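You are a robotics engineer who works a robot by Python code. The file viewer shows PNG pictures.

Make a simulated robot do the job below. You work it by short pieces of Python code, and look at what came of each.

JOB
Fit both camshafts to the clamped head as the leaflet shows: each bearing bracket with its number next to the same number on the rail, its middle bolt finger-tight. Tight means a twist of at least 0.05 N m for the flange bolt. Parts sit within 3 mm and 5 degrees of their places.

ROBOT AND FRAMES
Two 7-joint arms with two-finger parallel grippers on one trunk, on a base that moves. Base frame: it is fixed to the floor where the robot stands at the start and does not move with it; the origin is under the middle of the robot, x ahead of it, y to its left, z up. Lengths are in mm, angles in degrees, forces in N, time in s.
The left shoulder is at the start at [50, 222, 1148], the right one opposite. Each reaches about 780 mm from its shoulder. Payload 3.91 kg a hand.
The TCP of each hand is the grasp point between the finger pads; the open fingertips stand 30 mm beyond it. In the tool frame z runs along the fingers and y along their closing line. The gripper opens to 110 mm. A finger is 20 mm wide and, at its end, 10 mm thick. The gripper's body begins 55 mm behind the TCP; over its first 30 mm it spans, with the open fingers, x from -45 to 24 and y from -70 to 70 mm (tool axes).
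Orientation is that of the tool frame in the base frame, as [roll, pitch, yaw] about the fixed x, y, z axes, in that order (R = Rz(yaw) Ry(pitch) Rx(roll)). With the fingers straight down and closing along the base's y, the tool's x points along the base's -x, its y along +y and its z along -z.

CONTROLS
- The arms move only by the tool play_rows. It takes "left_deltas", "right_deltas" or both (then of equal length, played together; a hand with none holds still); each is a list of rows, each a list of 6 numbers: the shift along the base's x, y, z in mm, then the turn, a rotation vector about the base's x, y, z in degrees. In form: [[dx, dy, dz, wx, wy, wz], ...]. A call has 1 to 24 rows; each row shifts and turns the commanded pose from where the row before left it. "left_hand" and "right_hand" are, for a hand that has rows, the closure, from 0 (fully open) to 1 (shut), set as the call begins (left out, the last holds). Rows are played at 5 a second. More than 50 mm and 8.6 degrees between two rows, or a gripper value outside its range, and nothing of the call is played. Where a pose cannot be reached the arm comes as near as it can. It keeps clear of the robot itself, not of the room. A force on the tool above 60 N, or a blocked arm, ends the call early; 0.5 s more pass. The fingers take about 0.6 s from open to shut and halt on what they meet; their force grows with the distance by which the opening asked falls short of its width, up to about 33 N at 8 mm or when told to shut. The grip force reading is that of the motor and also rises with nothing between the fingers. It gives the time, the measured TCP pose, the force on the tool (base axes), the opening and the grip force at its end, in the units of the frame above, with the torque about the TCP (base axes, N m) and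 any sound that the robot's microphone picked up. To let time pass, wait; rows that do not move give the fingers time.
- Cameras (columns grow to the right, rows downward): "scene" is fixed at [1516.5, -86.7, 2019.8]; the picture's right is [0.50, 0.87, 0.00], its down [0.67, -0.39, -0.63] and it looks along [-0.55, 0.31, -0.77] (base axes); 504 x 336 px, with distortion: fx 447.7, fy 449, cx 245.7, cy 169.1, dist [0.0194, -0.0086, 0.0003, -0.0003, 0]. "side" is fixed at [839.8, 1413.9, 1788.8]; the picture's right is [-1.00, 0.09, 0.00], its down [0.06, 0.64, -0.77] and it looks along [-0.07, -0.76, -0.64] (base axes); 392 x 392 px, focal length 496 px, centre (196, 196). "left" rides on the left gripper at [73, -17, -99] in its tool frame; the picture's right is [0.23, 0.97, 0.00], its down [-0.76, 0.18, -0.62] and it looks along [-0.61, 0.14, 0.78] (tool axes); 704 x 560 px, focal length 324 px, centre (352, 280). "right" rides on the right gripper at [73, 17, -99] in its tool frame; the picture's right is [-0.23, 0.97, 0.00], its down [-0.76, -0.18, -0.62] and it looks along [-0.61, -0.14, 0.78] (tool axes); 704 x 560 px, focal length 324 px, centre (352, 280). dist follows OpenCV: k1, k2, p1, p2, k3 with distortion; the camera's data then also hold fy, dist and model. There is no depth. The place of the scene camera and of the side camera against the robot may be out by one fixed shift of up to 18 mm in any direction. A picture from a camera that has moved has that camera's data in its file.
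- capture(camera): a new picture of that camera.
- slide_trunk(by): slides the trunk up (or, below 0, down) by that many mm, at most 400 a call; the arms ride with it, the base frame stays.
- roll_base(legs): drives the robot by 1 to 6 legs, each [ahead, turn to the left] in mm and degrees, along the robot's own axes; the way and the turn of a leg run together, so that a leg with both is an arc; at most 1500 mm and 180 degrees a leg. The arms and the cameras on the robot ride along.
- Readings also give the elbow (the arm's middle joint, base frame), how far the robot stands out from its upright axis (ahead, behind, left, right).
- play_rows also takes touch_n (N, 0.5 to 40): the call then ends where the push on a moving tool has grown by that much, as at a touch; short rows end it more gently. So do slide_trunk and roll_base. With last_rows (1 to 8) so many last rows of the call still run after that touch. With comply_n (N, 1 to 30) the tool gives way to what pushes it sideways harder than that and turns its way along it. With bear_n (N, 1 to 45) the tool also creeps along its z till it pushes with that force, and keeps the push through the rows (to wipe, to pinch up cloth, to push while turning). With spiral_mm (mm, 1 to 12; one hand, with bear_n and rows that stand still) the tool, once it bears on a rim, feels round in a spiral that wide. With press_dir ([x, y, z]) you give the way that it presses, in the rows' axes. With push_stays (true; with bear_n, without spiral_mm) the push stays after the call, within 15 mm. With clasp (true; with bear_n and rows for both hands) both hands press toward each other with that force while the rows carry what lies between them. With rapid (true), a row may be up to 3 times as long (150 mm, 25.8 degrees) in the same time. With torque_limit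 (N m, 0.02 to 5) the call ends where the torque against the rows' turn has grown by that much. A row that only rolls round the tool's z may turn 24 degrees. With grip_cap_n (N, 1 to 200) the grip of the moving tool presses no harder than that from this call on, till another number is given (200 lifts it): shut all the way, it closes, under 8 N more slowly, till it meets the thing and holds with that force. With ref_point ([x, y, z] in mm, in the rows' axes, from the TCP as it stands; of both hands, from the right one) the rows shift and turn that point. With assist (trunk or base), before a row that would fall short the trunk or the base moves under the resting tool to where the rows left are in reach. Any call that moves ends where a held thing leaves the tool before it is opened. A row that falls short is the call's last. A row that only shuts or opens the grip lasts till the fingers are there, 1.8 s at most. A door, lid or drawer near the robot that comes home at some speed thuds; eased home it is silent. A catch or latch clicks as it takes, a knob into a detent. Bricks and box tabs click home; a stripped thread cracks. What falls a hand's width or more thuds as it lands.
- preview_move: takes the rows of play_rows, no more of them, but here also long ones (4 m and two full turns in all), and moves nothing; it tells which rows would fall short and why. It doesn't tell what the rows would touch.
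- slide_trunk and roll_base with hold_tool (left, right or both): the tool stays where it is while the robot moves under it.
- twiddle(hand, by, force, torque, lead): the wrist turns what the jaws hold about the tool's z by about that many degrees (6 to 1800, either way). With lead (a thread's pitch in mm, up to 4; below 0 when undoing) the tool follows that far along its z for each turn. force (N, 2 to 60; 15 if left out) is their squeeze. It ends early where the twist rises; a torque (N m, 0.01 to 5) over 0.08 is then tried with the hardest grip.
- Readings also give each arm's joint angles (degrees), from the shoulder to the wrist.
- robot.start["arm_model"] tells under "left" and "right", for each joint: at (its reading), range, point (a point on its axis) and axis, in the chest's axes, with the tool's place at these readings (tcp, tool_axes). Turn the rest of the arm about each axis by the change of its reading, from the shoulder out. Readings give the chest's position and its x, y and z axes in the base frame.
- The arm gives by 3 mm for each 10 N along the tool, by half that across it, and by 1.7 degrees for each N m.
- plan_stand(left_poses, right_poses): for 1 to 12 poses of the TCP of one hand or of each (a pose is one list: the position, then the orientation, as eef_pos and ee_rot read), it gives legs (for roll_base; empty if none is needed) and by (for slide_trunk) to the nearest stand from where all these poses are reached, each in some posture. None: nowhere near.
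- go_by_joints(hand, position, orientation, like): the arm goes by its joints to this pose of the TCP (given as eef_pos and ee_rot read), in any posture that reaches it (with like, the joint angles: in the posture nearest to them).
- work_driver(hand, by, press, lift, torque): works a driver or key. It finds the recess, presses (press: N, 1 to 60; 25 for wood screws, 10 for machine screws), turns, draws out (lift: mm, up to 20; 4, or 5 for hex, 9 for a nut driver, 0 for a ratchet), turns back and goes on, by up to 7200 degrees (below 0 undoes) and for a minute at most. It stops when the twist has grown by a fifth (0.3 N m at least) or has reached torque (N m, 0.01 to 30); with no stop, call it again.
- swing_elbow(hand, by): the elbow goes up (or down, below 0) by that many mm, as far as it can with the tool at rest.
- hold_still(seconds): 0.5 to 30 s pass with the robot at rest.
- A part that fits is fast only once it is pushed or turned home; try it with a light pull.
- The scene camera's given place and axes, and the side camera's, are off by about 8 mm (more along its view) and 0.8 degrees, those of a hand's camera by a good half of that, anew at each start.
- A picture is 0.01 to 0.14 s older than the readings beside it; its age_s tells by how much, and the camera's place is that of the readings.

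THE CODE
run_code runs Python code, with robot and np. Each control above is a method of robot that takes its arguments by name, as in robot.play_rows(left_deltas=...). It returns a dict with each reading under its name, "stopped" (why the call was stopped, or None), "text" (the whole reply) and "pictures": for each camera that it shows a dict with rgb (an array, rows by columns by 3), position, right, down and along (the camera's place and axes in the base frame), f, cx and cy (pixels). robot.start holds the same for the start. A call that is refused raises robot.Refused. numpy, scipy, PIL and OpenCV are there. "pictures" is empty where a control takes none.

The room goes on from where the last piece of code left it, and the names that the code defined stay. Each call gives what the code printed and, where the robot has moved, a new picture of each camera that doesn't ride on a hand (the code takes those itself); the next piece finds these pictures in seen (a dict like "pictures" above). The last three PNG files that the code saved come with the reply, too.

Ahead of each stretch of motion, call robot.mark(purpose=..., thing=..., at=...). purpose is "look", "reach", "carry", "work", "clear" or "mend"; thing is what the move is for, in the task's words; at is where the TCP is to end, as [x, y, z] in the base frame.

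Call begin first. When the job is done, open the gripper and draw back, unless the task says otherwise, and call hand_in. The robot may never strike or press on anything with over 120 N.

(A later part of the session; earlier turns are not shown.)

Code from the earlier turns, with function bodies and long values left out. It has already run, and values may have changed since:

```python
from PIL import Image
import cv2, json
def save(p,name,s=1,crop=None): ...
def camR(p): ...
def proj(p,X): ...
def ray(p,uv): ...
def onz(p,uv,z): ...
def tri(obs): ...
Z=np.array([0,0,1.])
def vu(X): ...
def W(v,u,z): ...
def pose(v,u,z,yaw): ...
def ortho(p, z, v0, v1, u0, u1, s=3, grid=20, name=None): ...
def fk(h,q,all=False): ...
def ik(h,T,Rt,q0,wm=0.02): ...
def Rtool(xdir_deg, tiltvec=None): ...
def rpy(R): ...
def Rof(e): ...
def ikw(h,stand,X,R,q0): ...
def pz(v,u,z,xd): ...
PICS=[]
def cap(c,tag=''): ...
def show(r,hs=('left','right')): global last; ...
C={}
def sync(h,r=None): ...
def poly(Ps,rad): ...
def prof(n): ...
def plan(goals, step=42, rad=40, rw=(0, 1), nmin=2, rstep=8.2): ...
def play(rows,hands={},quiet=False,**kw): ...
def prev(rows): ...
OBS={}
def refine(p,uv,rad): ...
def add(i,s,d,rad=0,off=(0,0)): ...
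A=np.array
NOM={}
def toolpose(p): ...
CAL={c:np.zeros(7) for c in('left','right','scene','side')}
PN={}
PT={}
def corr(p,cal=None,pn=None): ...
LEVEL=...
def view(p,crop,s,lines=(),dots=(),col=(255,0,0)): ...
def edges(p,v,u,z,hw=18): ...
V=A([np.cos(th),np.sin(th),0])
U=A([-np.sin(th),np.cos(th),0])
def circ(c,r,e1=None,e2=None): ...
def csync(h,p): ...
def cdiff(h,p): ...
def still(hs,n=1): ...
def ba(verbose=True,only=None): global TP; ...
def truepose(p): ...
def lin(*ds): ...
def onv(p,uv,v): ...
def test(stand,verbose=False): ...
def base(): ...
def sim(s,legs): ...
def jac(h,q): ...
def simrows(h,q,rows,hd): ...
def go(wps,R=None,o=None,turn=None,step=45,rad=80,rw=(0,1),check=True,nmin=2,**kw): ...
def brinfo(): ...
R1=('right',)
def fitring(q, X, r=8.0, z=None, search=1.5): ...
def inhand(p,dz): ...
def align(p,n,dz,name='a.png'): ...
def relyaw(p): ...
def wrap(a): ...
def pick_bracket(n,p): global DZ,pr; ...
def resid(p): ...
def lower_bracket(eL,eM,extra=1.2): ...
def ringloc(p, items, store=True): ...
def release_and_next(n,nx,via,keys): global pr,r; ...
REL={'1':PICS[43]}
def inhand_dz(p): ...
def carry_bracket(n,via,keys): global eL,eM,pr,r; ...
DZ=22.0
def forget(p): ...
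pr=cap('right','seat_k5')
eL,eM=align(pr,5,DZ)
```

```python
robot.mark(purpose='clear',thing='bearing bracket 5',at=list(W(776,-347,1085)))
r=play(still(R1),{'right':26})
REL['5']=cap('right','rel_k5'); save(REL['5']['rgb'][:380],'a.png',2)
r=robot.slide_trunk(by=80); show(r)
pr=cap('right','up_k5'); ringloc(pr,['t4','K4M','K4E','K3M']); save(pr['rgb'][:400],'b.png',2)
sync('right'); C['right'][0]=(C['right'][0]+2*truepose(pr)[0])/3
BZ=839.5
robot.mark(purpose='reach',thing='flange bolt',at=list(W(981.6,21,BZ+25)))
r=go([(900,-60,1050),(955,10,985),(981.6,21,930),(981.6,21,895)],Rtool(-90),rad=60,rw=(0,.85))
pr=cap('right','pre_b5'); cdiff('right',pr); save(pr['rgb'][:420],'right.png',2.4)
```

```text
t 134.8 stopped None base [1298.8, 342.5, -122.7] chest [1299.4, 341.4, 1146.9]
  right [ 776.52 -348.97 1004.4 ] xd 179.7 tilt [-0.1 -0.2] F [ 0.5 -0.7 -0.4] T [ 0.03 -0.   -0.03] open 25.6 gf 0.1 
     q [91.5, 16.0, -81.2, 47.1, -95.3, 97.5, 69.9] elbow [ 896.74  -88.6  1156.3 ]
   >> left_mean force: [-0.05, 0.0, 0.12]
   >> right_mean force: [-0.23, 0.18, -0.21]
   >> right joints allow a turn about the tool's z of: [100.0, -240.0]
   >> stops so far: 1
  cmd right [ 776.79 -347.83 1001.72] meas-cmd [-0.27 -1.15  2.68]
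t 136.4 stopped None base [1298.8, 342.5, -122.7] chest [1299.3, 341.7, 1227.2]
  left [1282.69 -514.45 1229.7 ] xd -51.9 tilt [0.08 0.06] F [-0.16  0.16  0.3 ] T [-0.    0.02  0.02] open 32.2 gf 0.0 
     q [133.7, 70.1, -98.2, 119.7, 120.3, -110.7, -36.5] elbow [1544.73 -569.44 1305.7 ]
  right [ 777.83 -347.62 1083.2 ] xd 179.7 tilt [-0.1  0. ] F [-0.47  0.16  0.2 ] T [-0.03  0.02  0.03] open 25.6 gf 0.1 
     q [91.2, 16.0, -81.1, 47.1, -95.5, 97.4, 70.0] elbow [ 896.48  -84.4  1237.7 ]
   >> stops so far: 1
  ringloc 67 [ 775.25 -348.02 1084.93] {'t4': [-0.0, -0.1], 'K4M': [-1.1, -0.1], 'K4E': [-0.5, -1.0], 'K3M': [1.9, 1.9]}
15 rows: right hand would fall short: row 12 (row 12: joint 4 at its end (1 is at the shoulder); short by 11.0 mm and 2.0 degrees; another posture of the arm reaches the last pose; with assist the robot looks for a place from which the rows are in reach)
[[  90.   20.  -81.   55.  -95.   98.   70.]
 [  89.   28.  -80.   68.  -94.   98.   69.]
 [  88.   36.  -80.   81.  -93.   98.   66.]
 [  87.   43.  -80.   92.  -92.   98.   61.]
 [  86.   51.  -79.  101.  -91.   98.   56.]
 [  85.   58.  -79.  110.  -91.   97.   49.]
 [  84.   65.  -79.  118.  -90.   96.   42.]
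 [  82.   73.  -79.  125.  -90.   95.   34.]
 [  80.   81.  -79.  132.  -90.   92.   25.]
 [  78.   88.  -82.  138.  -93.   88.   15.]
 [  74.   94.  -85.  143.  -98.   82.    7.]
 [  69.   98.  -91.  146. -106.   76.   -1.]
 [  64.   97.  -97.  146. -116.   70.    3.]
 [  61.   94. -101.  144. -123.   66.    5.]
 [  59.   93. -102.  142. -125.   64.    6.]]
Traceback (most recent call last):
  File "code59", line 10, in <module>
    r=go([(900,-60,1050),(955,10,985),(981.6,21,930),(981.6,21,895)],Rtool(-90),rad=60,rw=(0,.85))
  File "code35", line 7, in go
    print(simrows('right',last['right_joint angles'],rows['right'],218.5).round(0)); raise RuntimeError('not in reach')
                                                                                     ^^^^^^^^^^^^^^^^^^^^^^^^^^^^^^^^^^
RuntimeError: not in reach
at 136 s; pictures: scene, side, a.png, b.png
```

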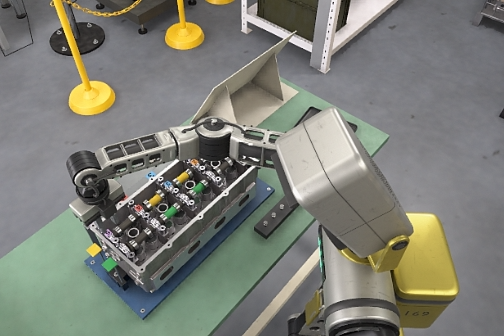

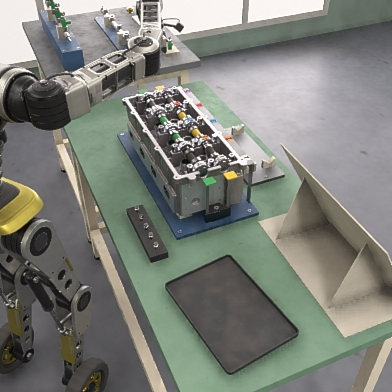

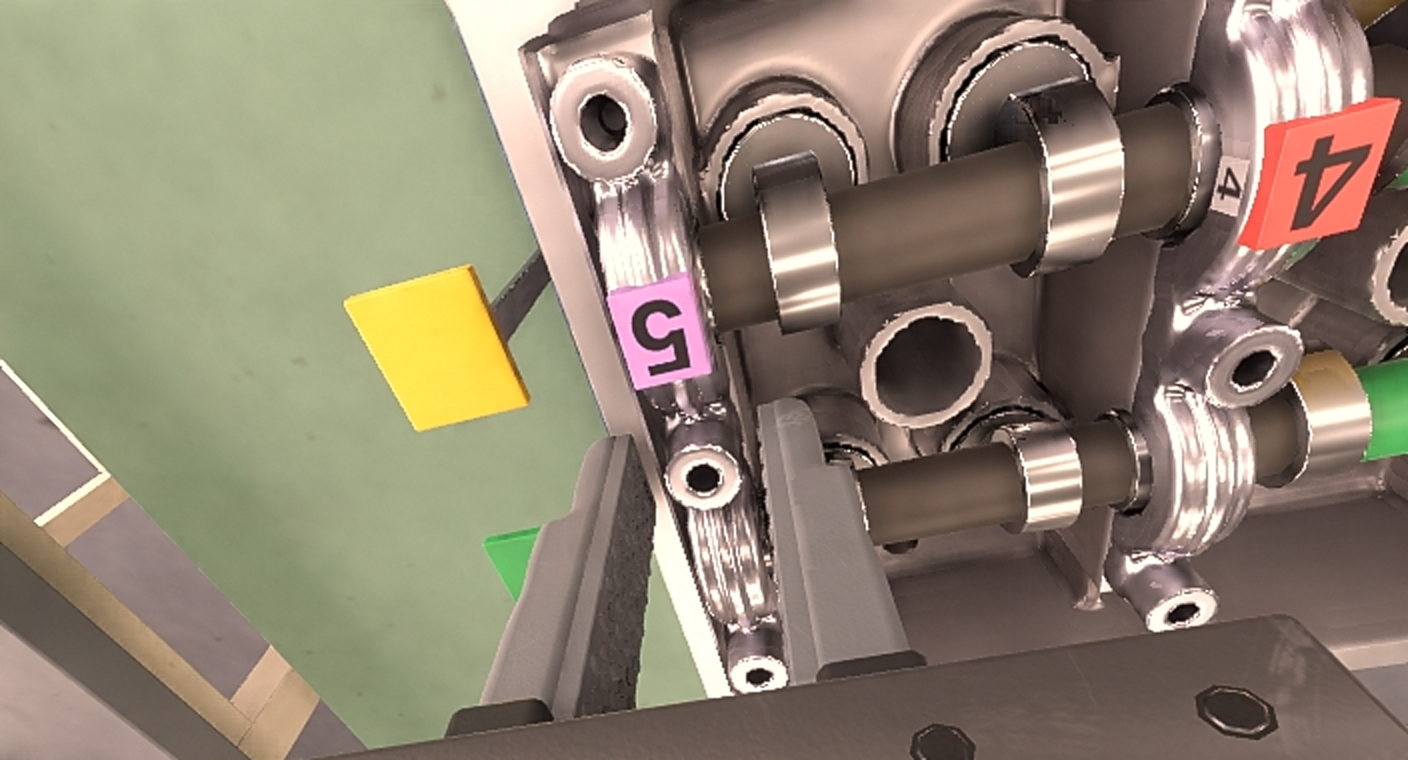

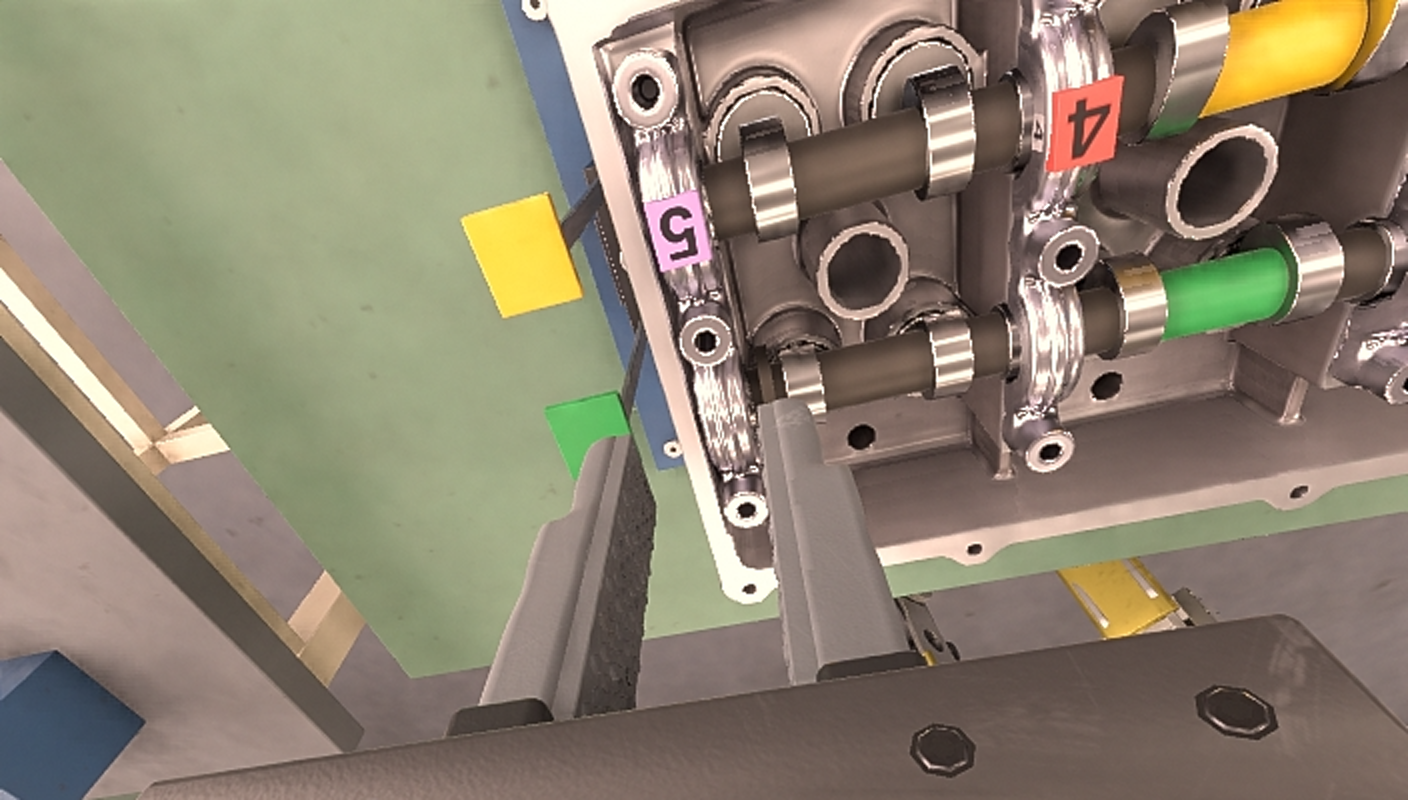

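```python
forget(pr)
add(REL['5']['id'],2,{'K5M':(703,478),'K5E':(758,676),'t4':(927,365),'K4M':(1255,367),'K4E':(1183,611),'K5L':(603,122)})
add(pr['id'],2,{'K5M':(706,341),'K5E':(746,510),'K5L':(645,90),'t4':(862,270),'t3':(1222,182),'K4M':(1069,257),'K4E':(1050,452),'rF5':(749,589),'rF4':(975,549),'rF3':(1299,492),'s+-':(672,450)})
ba(False); resid(pr)
for k in ['m5','K5L','K5M','K5E']: print(k,vu(PT[k]))
sync('right'); C['right'][0]=(C['right'][0]+2*truepose(pr)[0])/3
r=go([(912,-10,1040),(935,21,965),(981.6,21,890)],Rtool(-90),rad=40,rw=(0,.8))
pr=cap('right','pre_b5'); cdiff('right',pr); save(pr['rgb'][:420],'right.png',2.4)
```

```text
res {'K5M': [-0.3, -0.0], 'K5E': [-0.2, 0.0], 'K5L': [0.1, 0.2], 't4': [0.5, 0.7], 't3': [-0.2, 0.0], 'K4M': [-0.0, -0.6], 'K4E': [0.1, -0.3], 'rF5': [0.2, 0.0], 'rF4': [-0.1, 0.1], 'rF3': [-0.1, 0.1], 's+-': [0.1, -0.1]} pose [ 776.88 -346.96 1082.18]
m5 [ 775.77 -346.76  960.03]
K5L [ 712.74 -346.37  987.46]
K5M [ 775.4  -347.08  983.5 ]
K5E [ 838.7  -347.58  982.66]
16 rows: every row is in reach
t 140.0 stopped None base [1298.8, 342.6, -122.7] chest [1299.4, 341.8, 1227.2]
  right [980.38  20.81 893.7 ] xd -90.1 tilt [ 0.3 -0.1] F [-0.04 -1.04  0.4 ] T [-0.02 -0.   -0.02] open 25.6 gf 0.1 
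     q [54.8, 91.6, -97.0, 140.9, -124.2, 64.0, 6.1] elbow [ 969.24  275.95 1217.5 ]
   >> right joints allow a turn about the tool's z of: [160.0, -170.0]
   >> stops so far: 1
  cmd right [981.6  21.  890. ] meas-cmd [-1.22 -0.19  3.7 ]
  campose right [980.38  21.04 892.75] cam-cmd [-1.22  0.04  2.75] [-0.17 -0.23 -0.09]
at 140 s; pictures: scene, side, right.png
```

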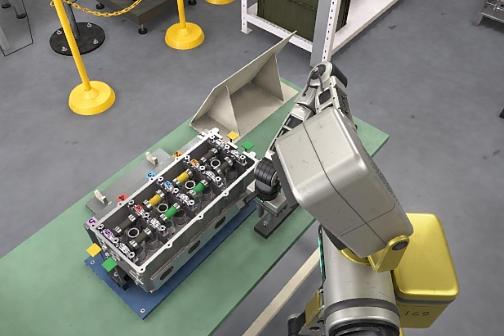

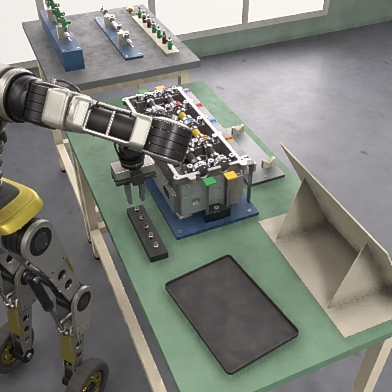

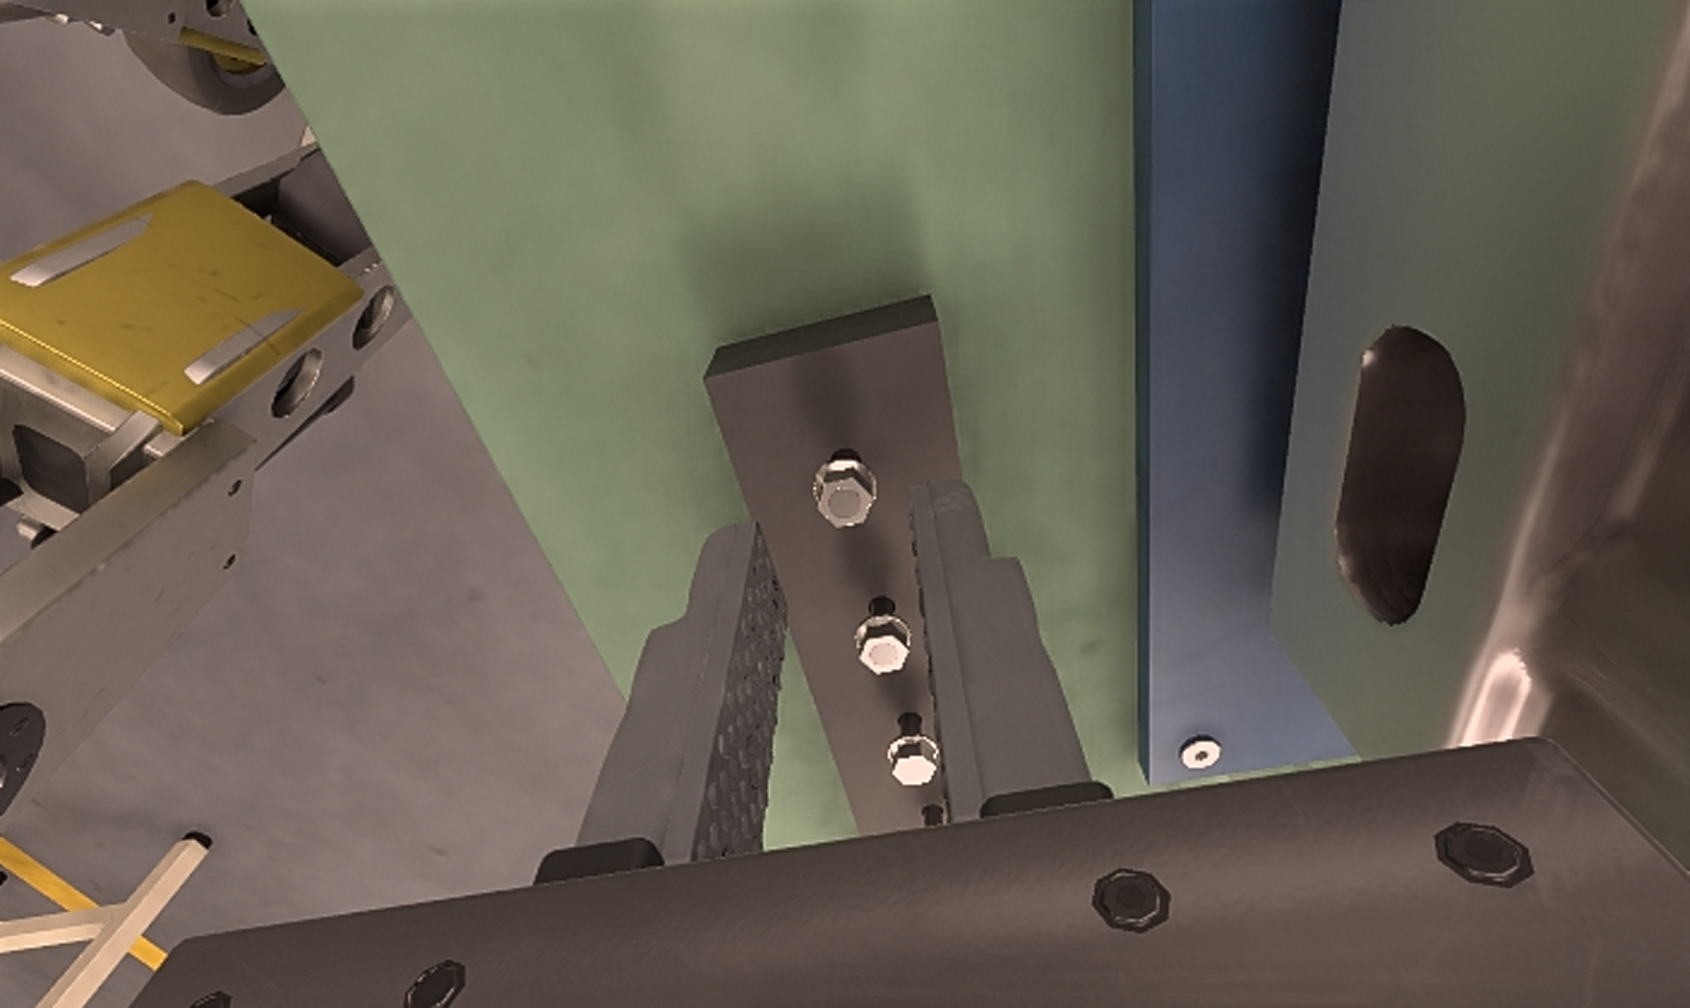

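```python
add(pr['id'],2.4,{'B5':(844,504),'B4':(884,654),'B3':(914,769),'s++':(1201,754)}); LEVEL.append(['B%d'%i for i in range(1,6)])
ba(False); resid(pr); qr=corr(pr); BZ=PT['B3'][2]
for k in('B5','B4'): PT[k]=onz(qr,OBS[pr['id'],k],BZ)
for i in range(1,6): print(i,vu(PT['B%d'%i]),vu(PT['b%d'%i]))
a=ortho(qr,BZ,968,996,5,115,15,5,'a.png')
ls=[]
for k in('B5','B4','B3'): ls+=[circ(PT[k],5),(circ(PT[k]-7*Z,7),(0,255,0)),(circ(PT[k]-20*Z,3.3),(0,255,255))]
i1=view(qr,(325,175,405,335),6,ls); ls=[]
for k in('B1','B2'): ls+=[circ(PT[k],5),(circ(PT[k]-7*Z,7),(0,255,0)),(circ(PT[k]-20*Z,3.3),(0,255,255))]
i2=view(corr(PICS[45]),(20,270,160,390),8,ls); Image.fromarray(np.hstack([i1,i2])).save('b.png')
```

```text
res {'B3': [0.1, -0.0], 's++': [-0.1, -0.1]} pose [980.43  20.64 892.16]
1 [981.83 181.2  839.68] [981.11 181.52 834.77]
2 [981.7  140.59 839.56] [981.25 140.94 834.71]
3 [981.4  101.47 839.58] [981.2  101.72 834.73]
4 [981.38  61.75 839.58] [981.48  60.99 834.75]
5 [981.49  21.9  839.58] [982.21  20.46 834.96]
at 140 s; pictures: a.png, b.png
```

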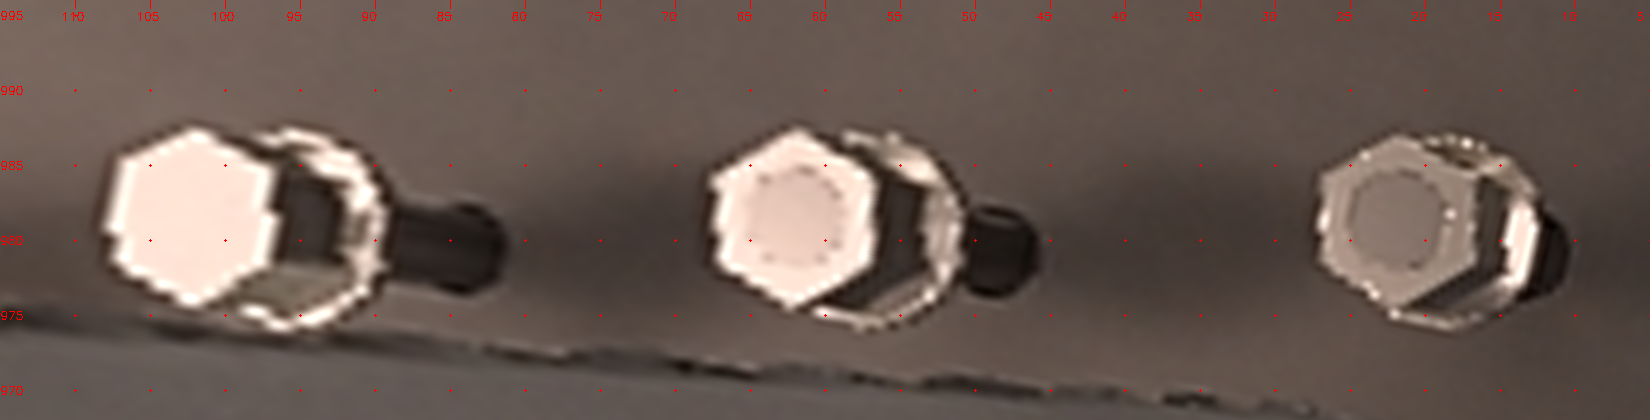

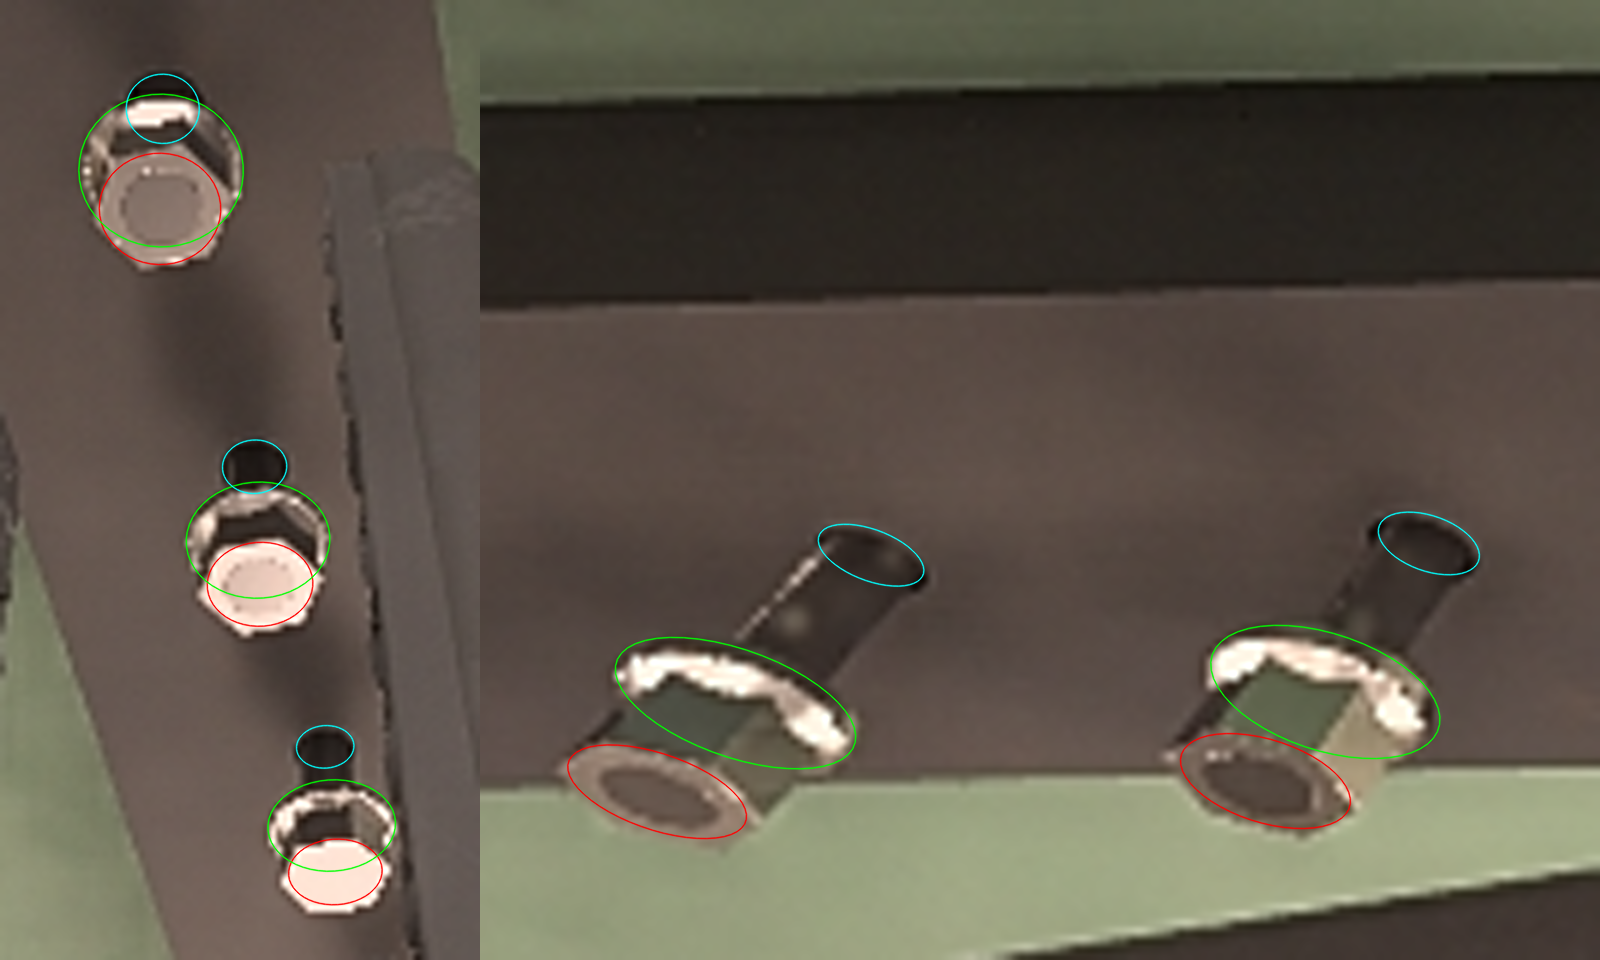

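```python
T=truepose(pr)[0]; off=vu(T-C['right'][0]); tgt=vu(PT['B5'])+[0,0,25.2]; print(off)
r=go([tgt-0.5*off],Rtool(-60),step=10,rw=(0,.9))
pr=cap('right','at_b5'); cdiff('right',pr)
def toolcam(p):
    q=corr(NOM['right'],CAL['right'],np.zeros(6)); q['rgb']=p['rgb']; return q
EX,EY=A([1.,0,0]),A([0,1.,0])
def hexo(c,a=0): t=np.radians(a+np.arange(7)*60); return A(c)+5.77*np.stack([np.cos(t),np.sin(t),0*t],1)
def boltview(p,dz=25.2,c=(0,0)):
    q=toolcam(p); return view(q,(300,150,410,270),8,[hexo([*c,dz]),(circ([*c,dz+7],6.8,EX,EY),(0,255,0)),(circ([*c,dz+20],3.2,EX,EY),(0,255,255))])
Image.fromarray(boltview(pr)).save('a.png')
```

```text
[-1.17 -0.36  2.16]
6 rows: every row is in reach
t 141.5 stopped None base [1298.8, 342.5, -122.7] chest [1299.4, 341.9, 1227.1]
  right [982.    21.85 866.8 ] xd -60.0 tilt [0.45 0.03] F [-0.34  0.54  0.  ] T [-0.   -0.01  0.02] open 25.6 gf 0.0 
     q [50.9, 88.4, -98.3, 137.3, -128.8, 60.9, -21.8] elbow [ 959.51  266.9  1207.  ]
   >> right joints allow a turn about the tool's z of: [190.0, -150.0]
   >> stops so far: 1
  cmd right [982.07  22.08 863.7 ] meas-cmd [-0.08 -0.24  3.1 ]
  campose right [980.08  22.22 865.56] cam-cmd [-2.    0.14  1.86] [ 0.07 -0.36 -0.08]
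at 141 s; pictures: scene, side, a.png
```

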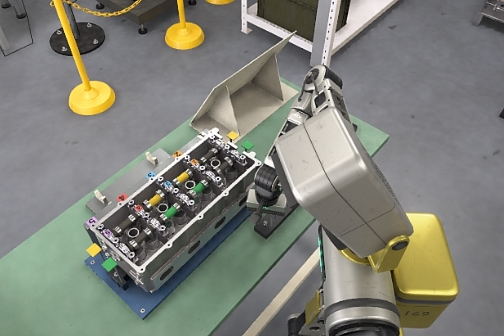

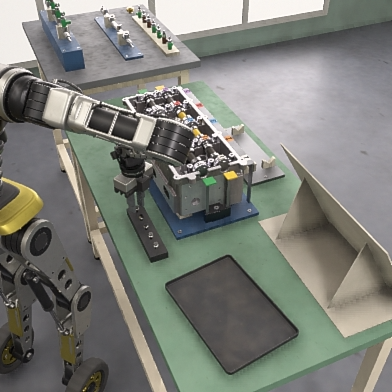

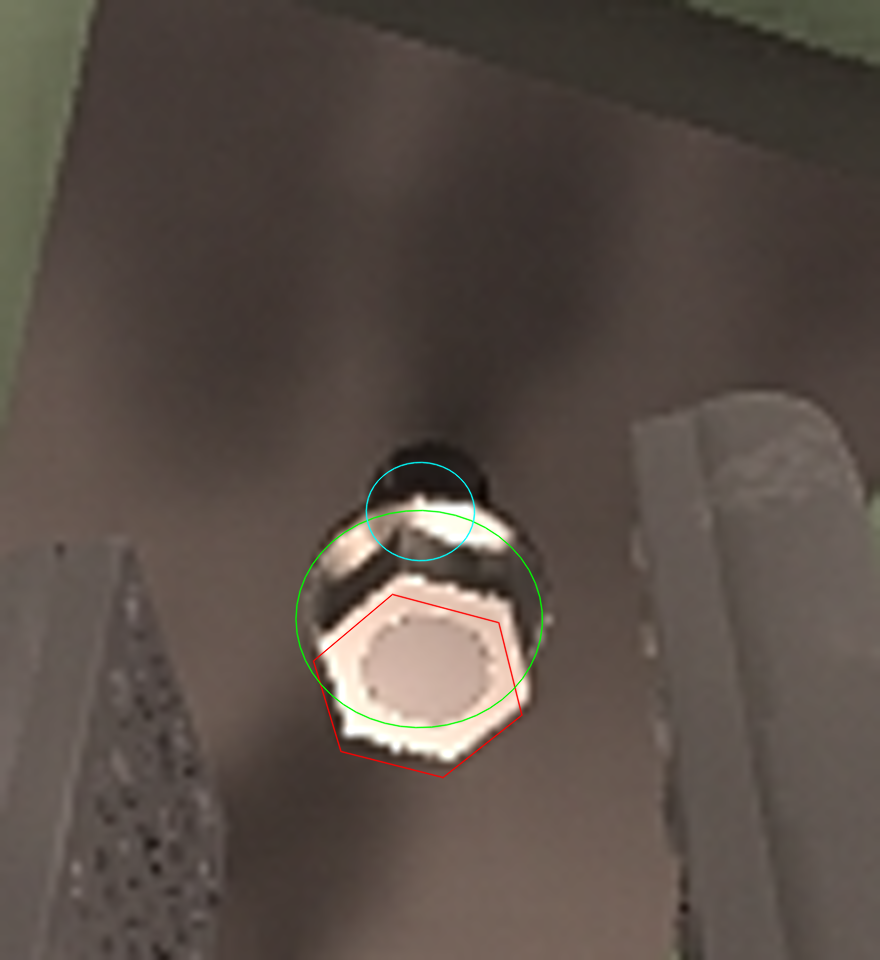

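```python
r=play({'right':lin((-.2,-.3,-1.3))})
r=play(still(R1),{'right':0})
p1=cap('right','grip_b5'); cdiff('right',p1); ims=[boltview(p1)]
if 8.5<r['right_opening']<11:
    c=vu(C['right'][0]); m=vu(PT['K3M'])
    robot.mark(purpose='carry',thing='flange bolt',at=list(W(m[0],m[1],1022)))
    r=go([c+[0,0,27]],step=9)
    pr=cap('right','lift_b5'); ims.append(boltview(pr))
Image.fromarray(np.hstack(ims)).save('a.png')
```

```text
t 142.0 stopped None base [1298.8, 342.5, -122.7] chest [1299.4, 341.8, 1227.1]
  right [981.97  22.38 864.6 ] xd -60.0 tilt [0.45 0.03] F [0.03 0.09 0.1 ] T [ 0.03  0.02 -0.04] open 25.6 gf 0.1 
     q [50.7, 88.2, -98.4, 137.1, -129.1, 60.8, -21.6] elbow [ 962.25  265.65 1206.2 ]
   >> right joints allow a turn about the tool's z of: [190.0, -150.0]
   >> stops so far: 1
  cmd right [981.87  21.78 862.4 ] meas-cmd [0.09 0.6  2.2 ]
t 142.5 stopped None base [1298.8, 342.5, -122.7] chest [1299.4, 341.8, 1227.2]
  right [982.06  22.35 865.  ] xd -60.0 tilt [0.45 0.03] F [ 1.33 -0.13  1.4 ] T [-0.03 -0.01 -0.01] open 8.9 gf 33.3 
     q [50.8, 88.2, -98.3, 137.1, -129.0, 60.8, -21.6] elbow [ 962.25  265.65 1206.2 ]
   >> left_mean force: [0.34, 0.1, 0.01]
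   >> right_mean force: [-0.08, 0.6, 1.18]
   >> right joints allow a turn about the tool's z of: [190.0, -150.0]
   >> stops so far: 1
  cmd right [981.87  21.78 862.4 ] meas-cmd [0.19 0.57 2.6 ]
  campose right [982.39  21.28 863.38] cam-cmd [ 0.52 -0.51  0.99] [ 0.01 -0.35 -0.15]
5 rows: every row is in reach
t 143.8 stopped None base [1298.8, 342.5, -122.7] chest [1299.4, 341.8, 1227.1]
  right [980.95  22.2  891.4 ] xd -60.0 tilt [0.4  0.11] F [-0.72  0.67 -0.5 ] T [0.01 0.01 0.01] open 8.9 gf 33.0 
     q [52.8, 91.7, -95.4, 140.9, -124.6, 63.8, -23.8] elbow [ 968.75  273.58 1219.9 ]
   >> right joints allow a turn about the tool's z of: [190.0, -140.0]
   >> stops so far: 1
  cmd right [981.87  21.78 889.4 ] meas-cmd [-0.92  0.42  2.  ]
at 144 s; pictures: scene, side, a.png
```

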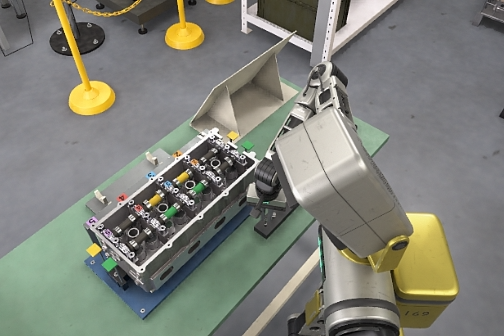

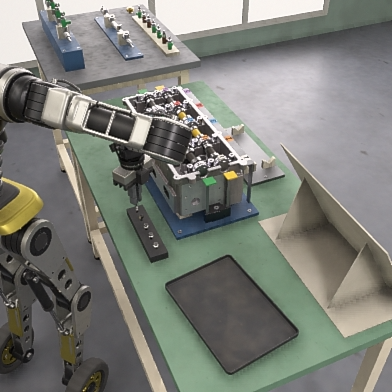

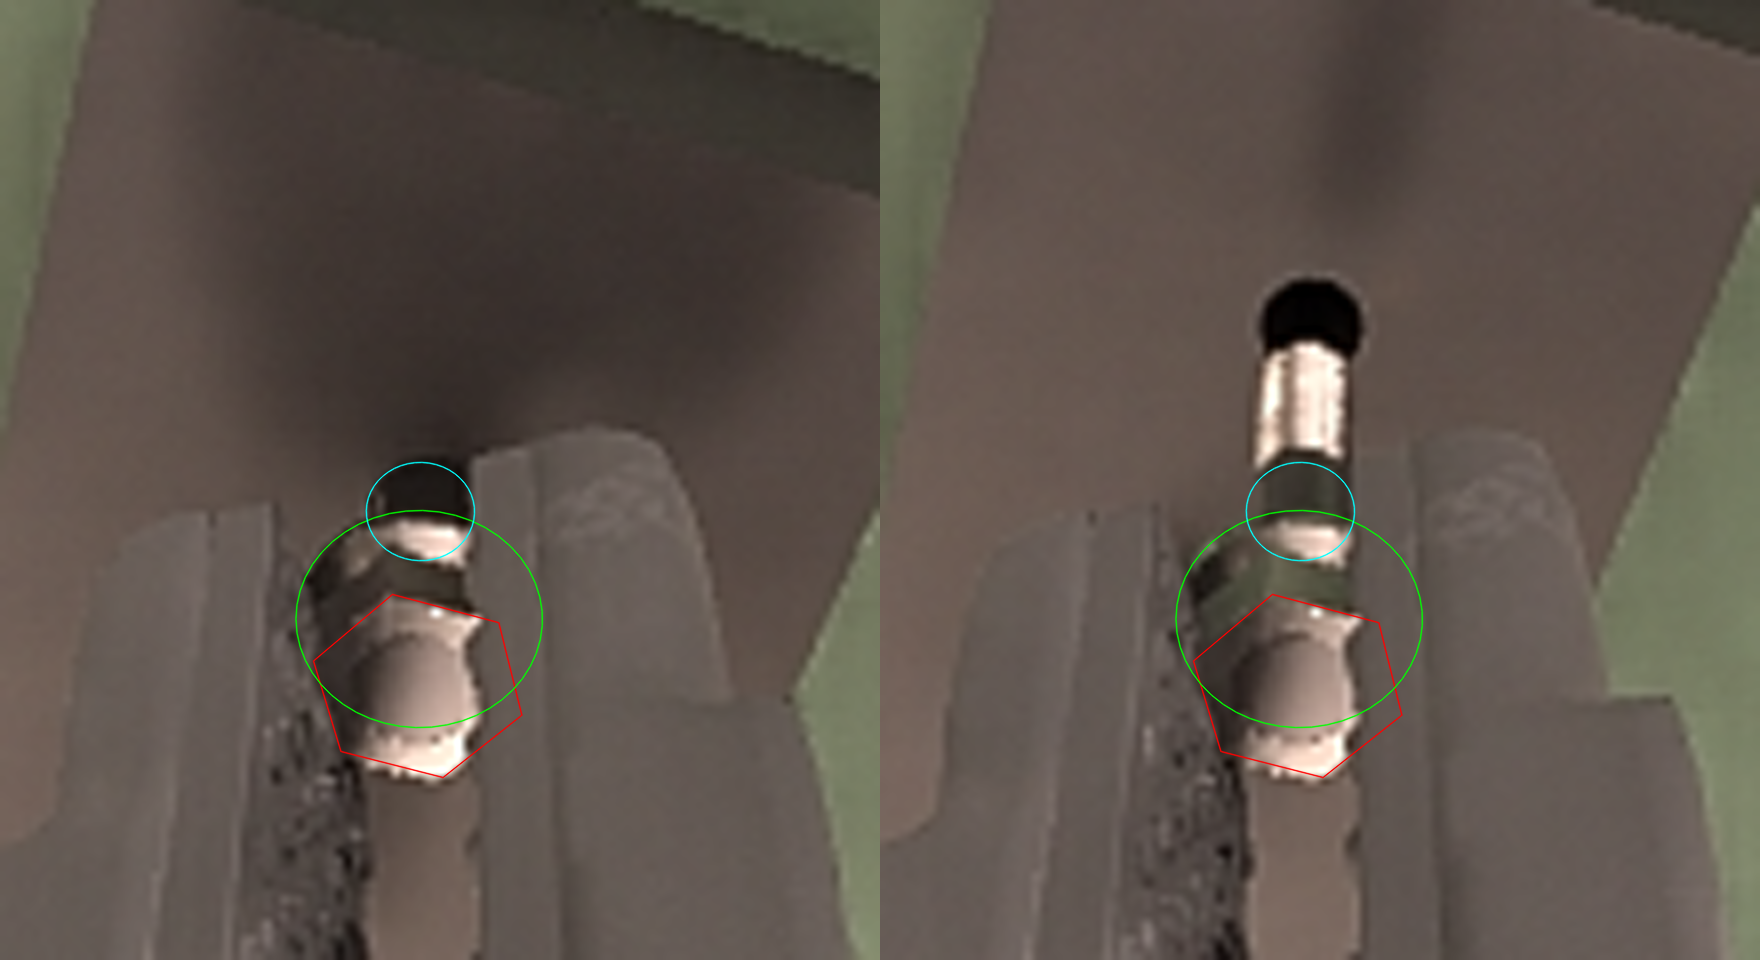

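```python
q=toolcam(pr)
for z in(60,62,64,66): print(z,((proj(q,circ([0,0,z],2.7,EX,EY)).min(0)-(300,150))*8).round(0),((proj(q,[0,0,z])[0]-(300,150))*8).round(0))
c=vu(C['right'][0]); m=vu(PT['K3M'])
r=go([(938,c[1],960),(912,c[1]-25,1066),(m[0],m[1],1066),(m[0],m[1],1051)],Rtool(-60),rad=40,step=40)
pr=cap('right','over_m3'); cdiff('right',pr); save(pr['rgb'][:420],'right.png',2.4)
```

```text
60 [379. 363.] [422. 403.]
62 [380. 350.] [422. 390.]
64 [380. 337.] [422. 377.]
66 [381. 324.] [422. 363.]
12 rows: every row is in reach
t 146.6 stopped None base [1298.8, 342.6, -122.7] chest [1299.0, 342.1, 1226.3]
  right [ 774.39 -134.49 1052.4 ] xd -60.0 tilt [0.4  0.11] F [-0.25 -0.13  0.7 ] T [-0.01  0.    0.01] open 8.9 gf 32.6 
     q [77.7, 58.4, -70.2, 93.9, -95.6, 99.7, -47.2] elbow [ 879.17  129.54 1196.8 ]
   >> right joints allow a turn about the tool's z of: [220.0, -120.0]
   >> stops so far: 1
  cmd right [ 776.64 -135.37 1051.  ] meas-cmd [-2.26  0.88  1.4 ]
  campose right [ 775.15 -133.39 1051.95] cam-cmd [-1.49  1.99  0.95] [ 0.06 -0.35 -0.18]
at 147 s; pictures: scene, side, right.png
```

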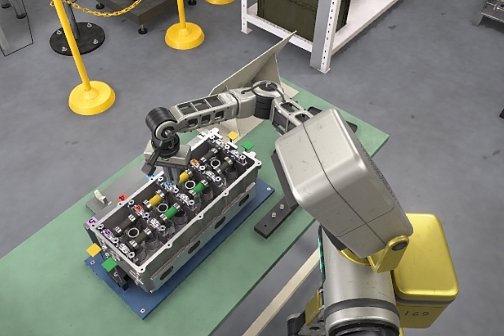

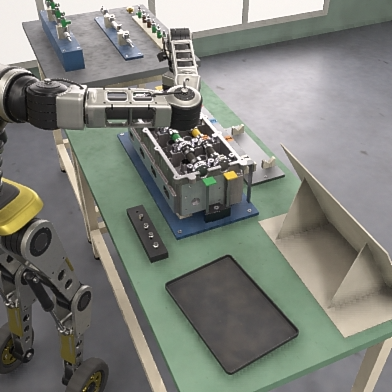

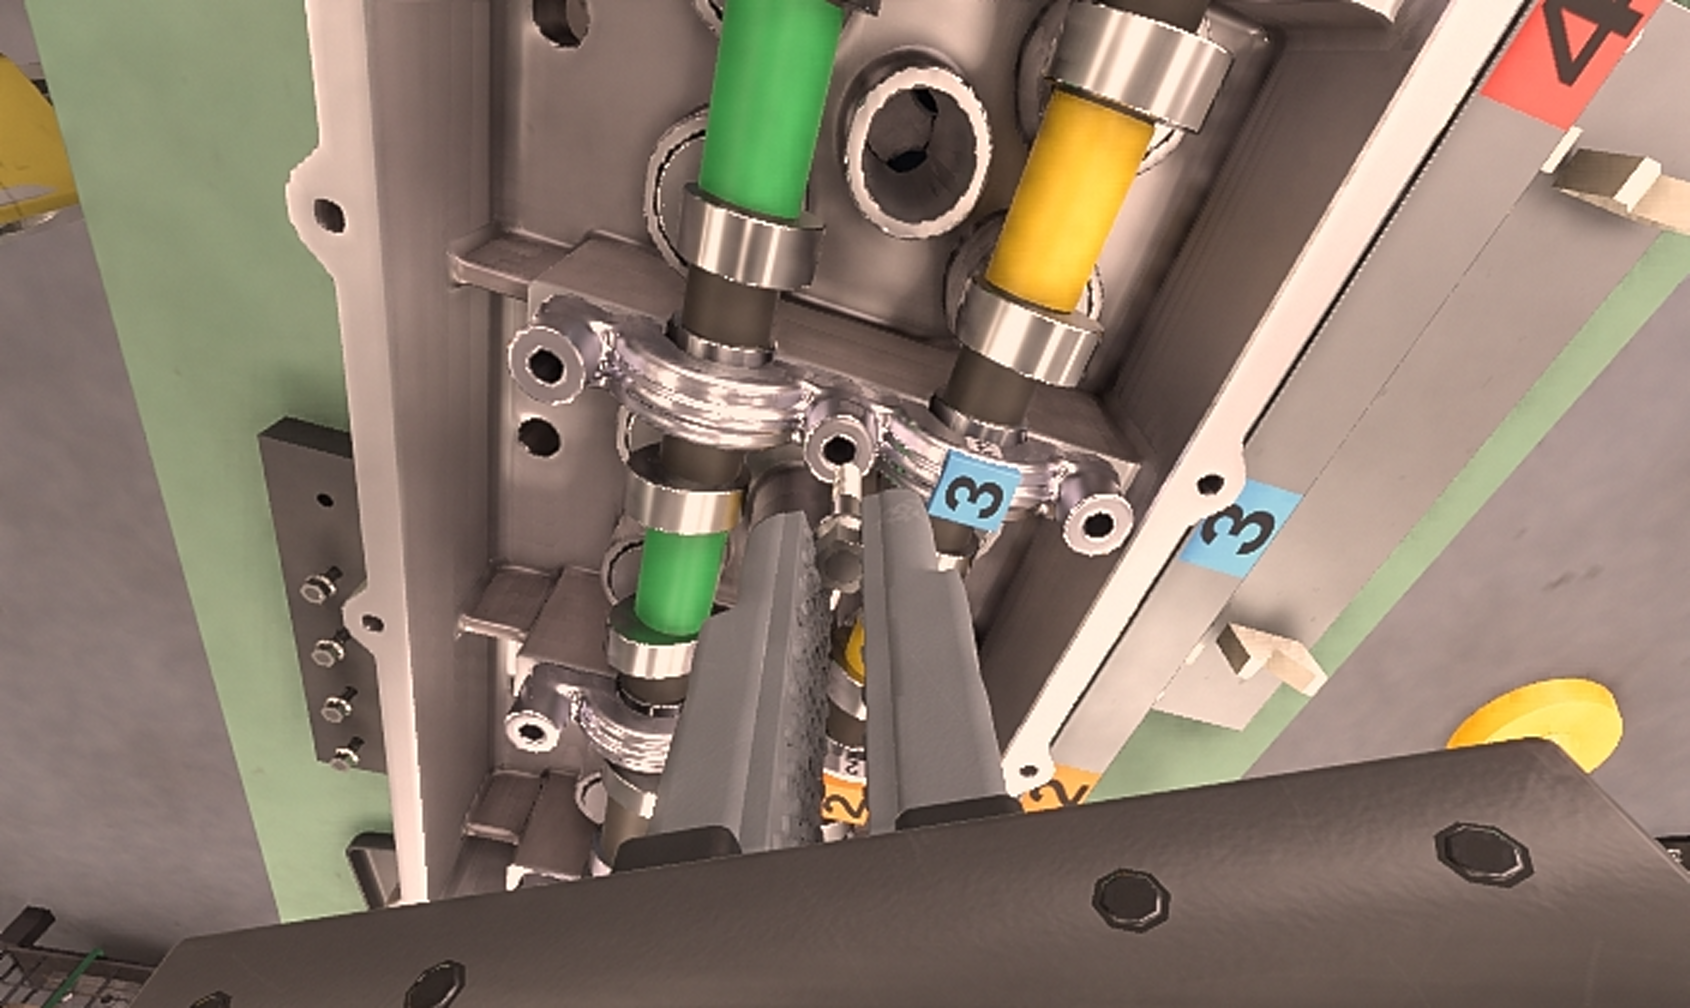

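```python
add(pr['id'],2.4,{'K3M':(841,447),'K3E':(545,365),'K3L':(1099,525),'rF3':(328,216),'rN3':(1210,484),'rF2':(372,624),'rN2':(1028,770),'t3':(917,152),'K2E':(532,733),'B4':(313,592),'B3':(324,658),'B2':(334,713),'B1':(342,761)})
add(REL['3']['id'],2,{'K3L':(606,131)})
ba(False); resid(pr); print(CAL['right'])
for k in ['m3','K3L','K3M','K3E']: print(k,vu(PT[k]))
TIP=A([0,0.1,63.2])
def boltalign(p,n,name='a.png',w=.3):
    q=corr(p); T,R=truepose(p); tip=T+R@TIP; H=PT['K%sM'%n]; aim=H+w*(PT['m%s'%n]-H)*[1,1,0]; e=vu(tip-aim)
    print('  tip-aim',e,'tilt',np.degrees(vu(R[:,2])[:2]))
    Image.fromarray(view(q,(300,150,410,270),8,[circ(tip,2.8),(circ(H,8),(0,255,0)),(circ(H,3.3),(0,255,0)),(circ(tip-e[2]*Z,3),(0,255,255))])).save(name); return e
e=boltalign(pr,3)
```

```text
res {'K3M': [-0.6, 0.7], 'K3E': [0.0, -0.2], 'K3L': [0.2, -0.1], 'rF3': [-0.3, -0.2], 'rN3': [0.0, -0.2], 'rF2': [0.1, -0.2], 'rN2': [0.1, -0.1], 't3': [0.6, 1.0], 'K2E': [0.1, -0.5], 'B4': [0.1, 0.3], 'B3': [0.1, -0.5], 'B2': [-0.2, -0.1], 'B1': [-0.3, 0.8]} pose [ 774.02 -133.27 1052.  ]
[ 0.24  0.51 -0.04  0.93 -0.02  6.54 -0.14]
m3 [ 776.16 -135.82  960.12]
K3L [ 713.91 -135.4   983.07]
K3M [ 776.71 -135.56  982.06]
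K3E [ 839.94 -135.52  981.78]
  tip-aim [-2.26  2.42  6.74] tilt [0.32 0.1 ]
at 147 s; pictures: a.png
```

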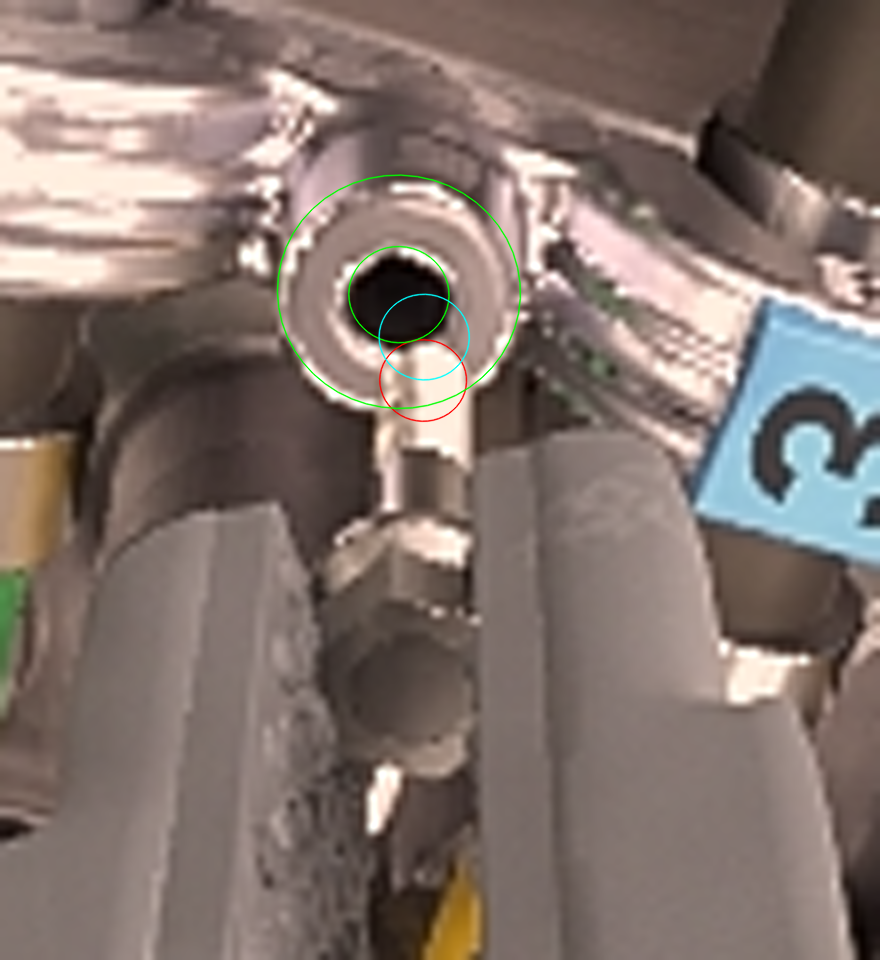

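```python
def holefit(q,X,R,search=1.6):
    g=cv2.GaussianBlur(q['rgb'].astype(np.float32).mean(2),(0,0),0.5); t=np.radians(np.linspace(-115,115,40))
    ex=q['position']-X; ex[2]=0; ex/=np.linalg.norm(ex); ey=np.cross(Z,ex); D=np.outer(np.cos(t),ex)+np.outer(np.sin(t),ey)
    def samp(c,rr):
        uv=proj(q,c+rr*D)-.5; return np.minimum(cv2.remap(g,uv[:,:1].astype(np.float32),uv[:,1:].astype(np.float32),cv2.INTER_LINEAR)[:,0],190)
    def sc(c): return np.mean(samp(c,3.65)-samp(c,2.85))
    best=A(X,float)
    for st,n in((search/4,4),(search/16,3)):
        cs=[best+W(a*st,b*st,0) for a in range(-n,n+1) for b in range(-n,n+1)]; best=cs[int(np.argmax([sc(c) for c in cs]))]
    return best
def boltalign(p,n,name='a.png',w=.3):
    q=corr(p); T,R=truepose(p); tip=T+R@TIP; H0=PT['K%sM'%n].copy(); H0[2]=PT['m%s'%n][2]+22; H=holefit(q,H0,R); aim=H+w*np.clip((PT['m%s'%n]-H0)*[1,1,0],-1,1); e=vu(tip-aim)
    print('  tip-aim',e,'hole-model',vu(H-H0),'tilt',np.degrees(vu(R[:,2])[:2]),'true-cmd',vu(T-C['right'][0]))
    im=view(q,(315,160,395,250),8,[circ(tip,2.8),(circ(H,8),(0,255,0)),(circ(H,3.3),(0,255,0)),(circ(tip-e[2]*Z,3),(0,255,255))]); IMS.append(im)
    Image.fromarray(np.hstack(IMS[-3:])).save(name); return e
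IMS=[]; e=boltalign(pr,3)
rows=lin((-e[0]*.45+.15,-e[1]*.45,-1.7),(-e[0]*.45+.15,-e[1]*.45,-1.8)); rows[:,3:]=U*.14-V*.04
r=play({'right':rows})
pr=cap('right','near_m3'); ringloc(pr,['K3E','K3L','rF3','rN3','K2E']); e=boltalign(pr,3)
```

```text
tip-aim [-2.16  1.72  6.68] hole-model [-0.1  0.7  0. ] tilt [0.32 0.1 ] true-cmd [-2.63  2.1   1.  ]
t 147.5 stopped None base [1298.8, 342.5, -122.7] chest [1299.1, 342.1, 1226.3]
  right [ 777.79 -136.6  1050.2 ] xd -60.1 tilt [-0.02 -0.36] F [ 0.    0.32 -0.1 ] T [ 0.    0.03 -0.02] open 8.9 gf 33.1 
     q [77.2, 58.5, -70.3, 95.0, -95.9, 99.0, -46.2] elbow [ 880.72  131.02 1196.9 ]
   >> right joints allow a turn about the tool's z of: [220.0, -120.0]
   >> stops so far: 1
  cmd right [ 778.89 -136.92 1047.5 ] meas-cmd [-1.1   0.33  2.7 ]
  ringloc 73 [ 778.08 -135.81 1048.68] {'K3E': [-0.0, -0.5], 'K3L': [0.3, 0.5], 'rF3': [0.0, -0.0], 'rN3': [-0.4, -0.3], 'K2E': [0.1, 0.4]}
  tip-aim [ 1.35 -0.61  3.36] hole-model [0.1 0.1 0. ] tilt [-0.   -0.26] true-cmd [-0.81  1.11  1.18]
at 147 s; pictures: scene, side, a.png
```

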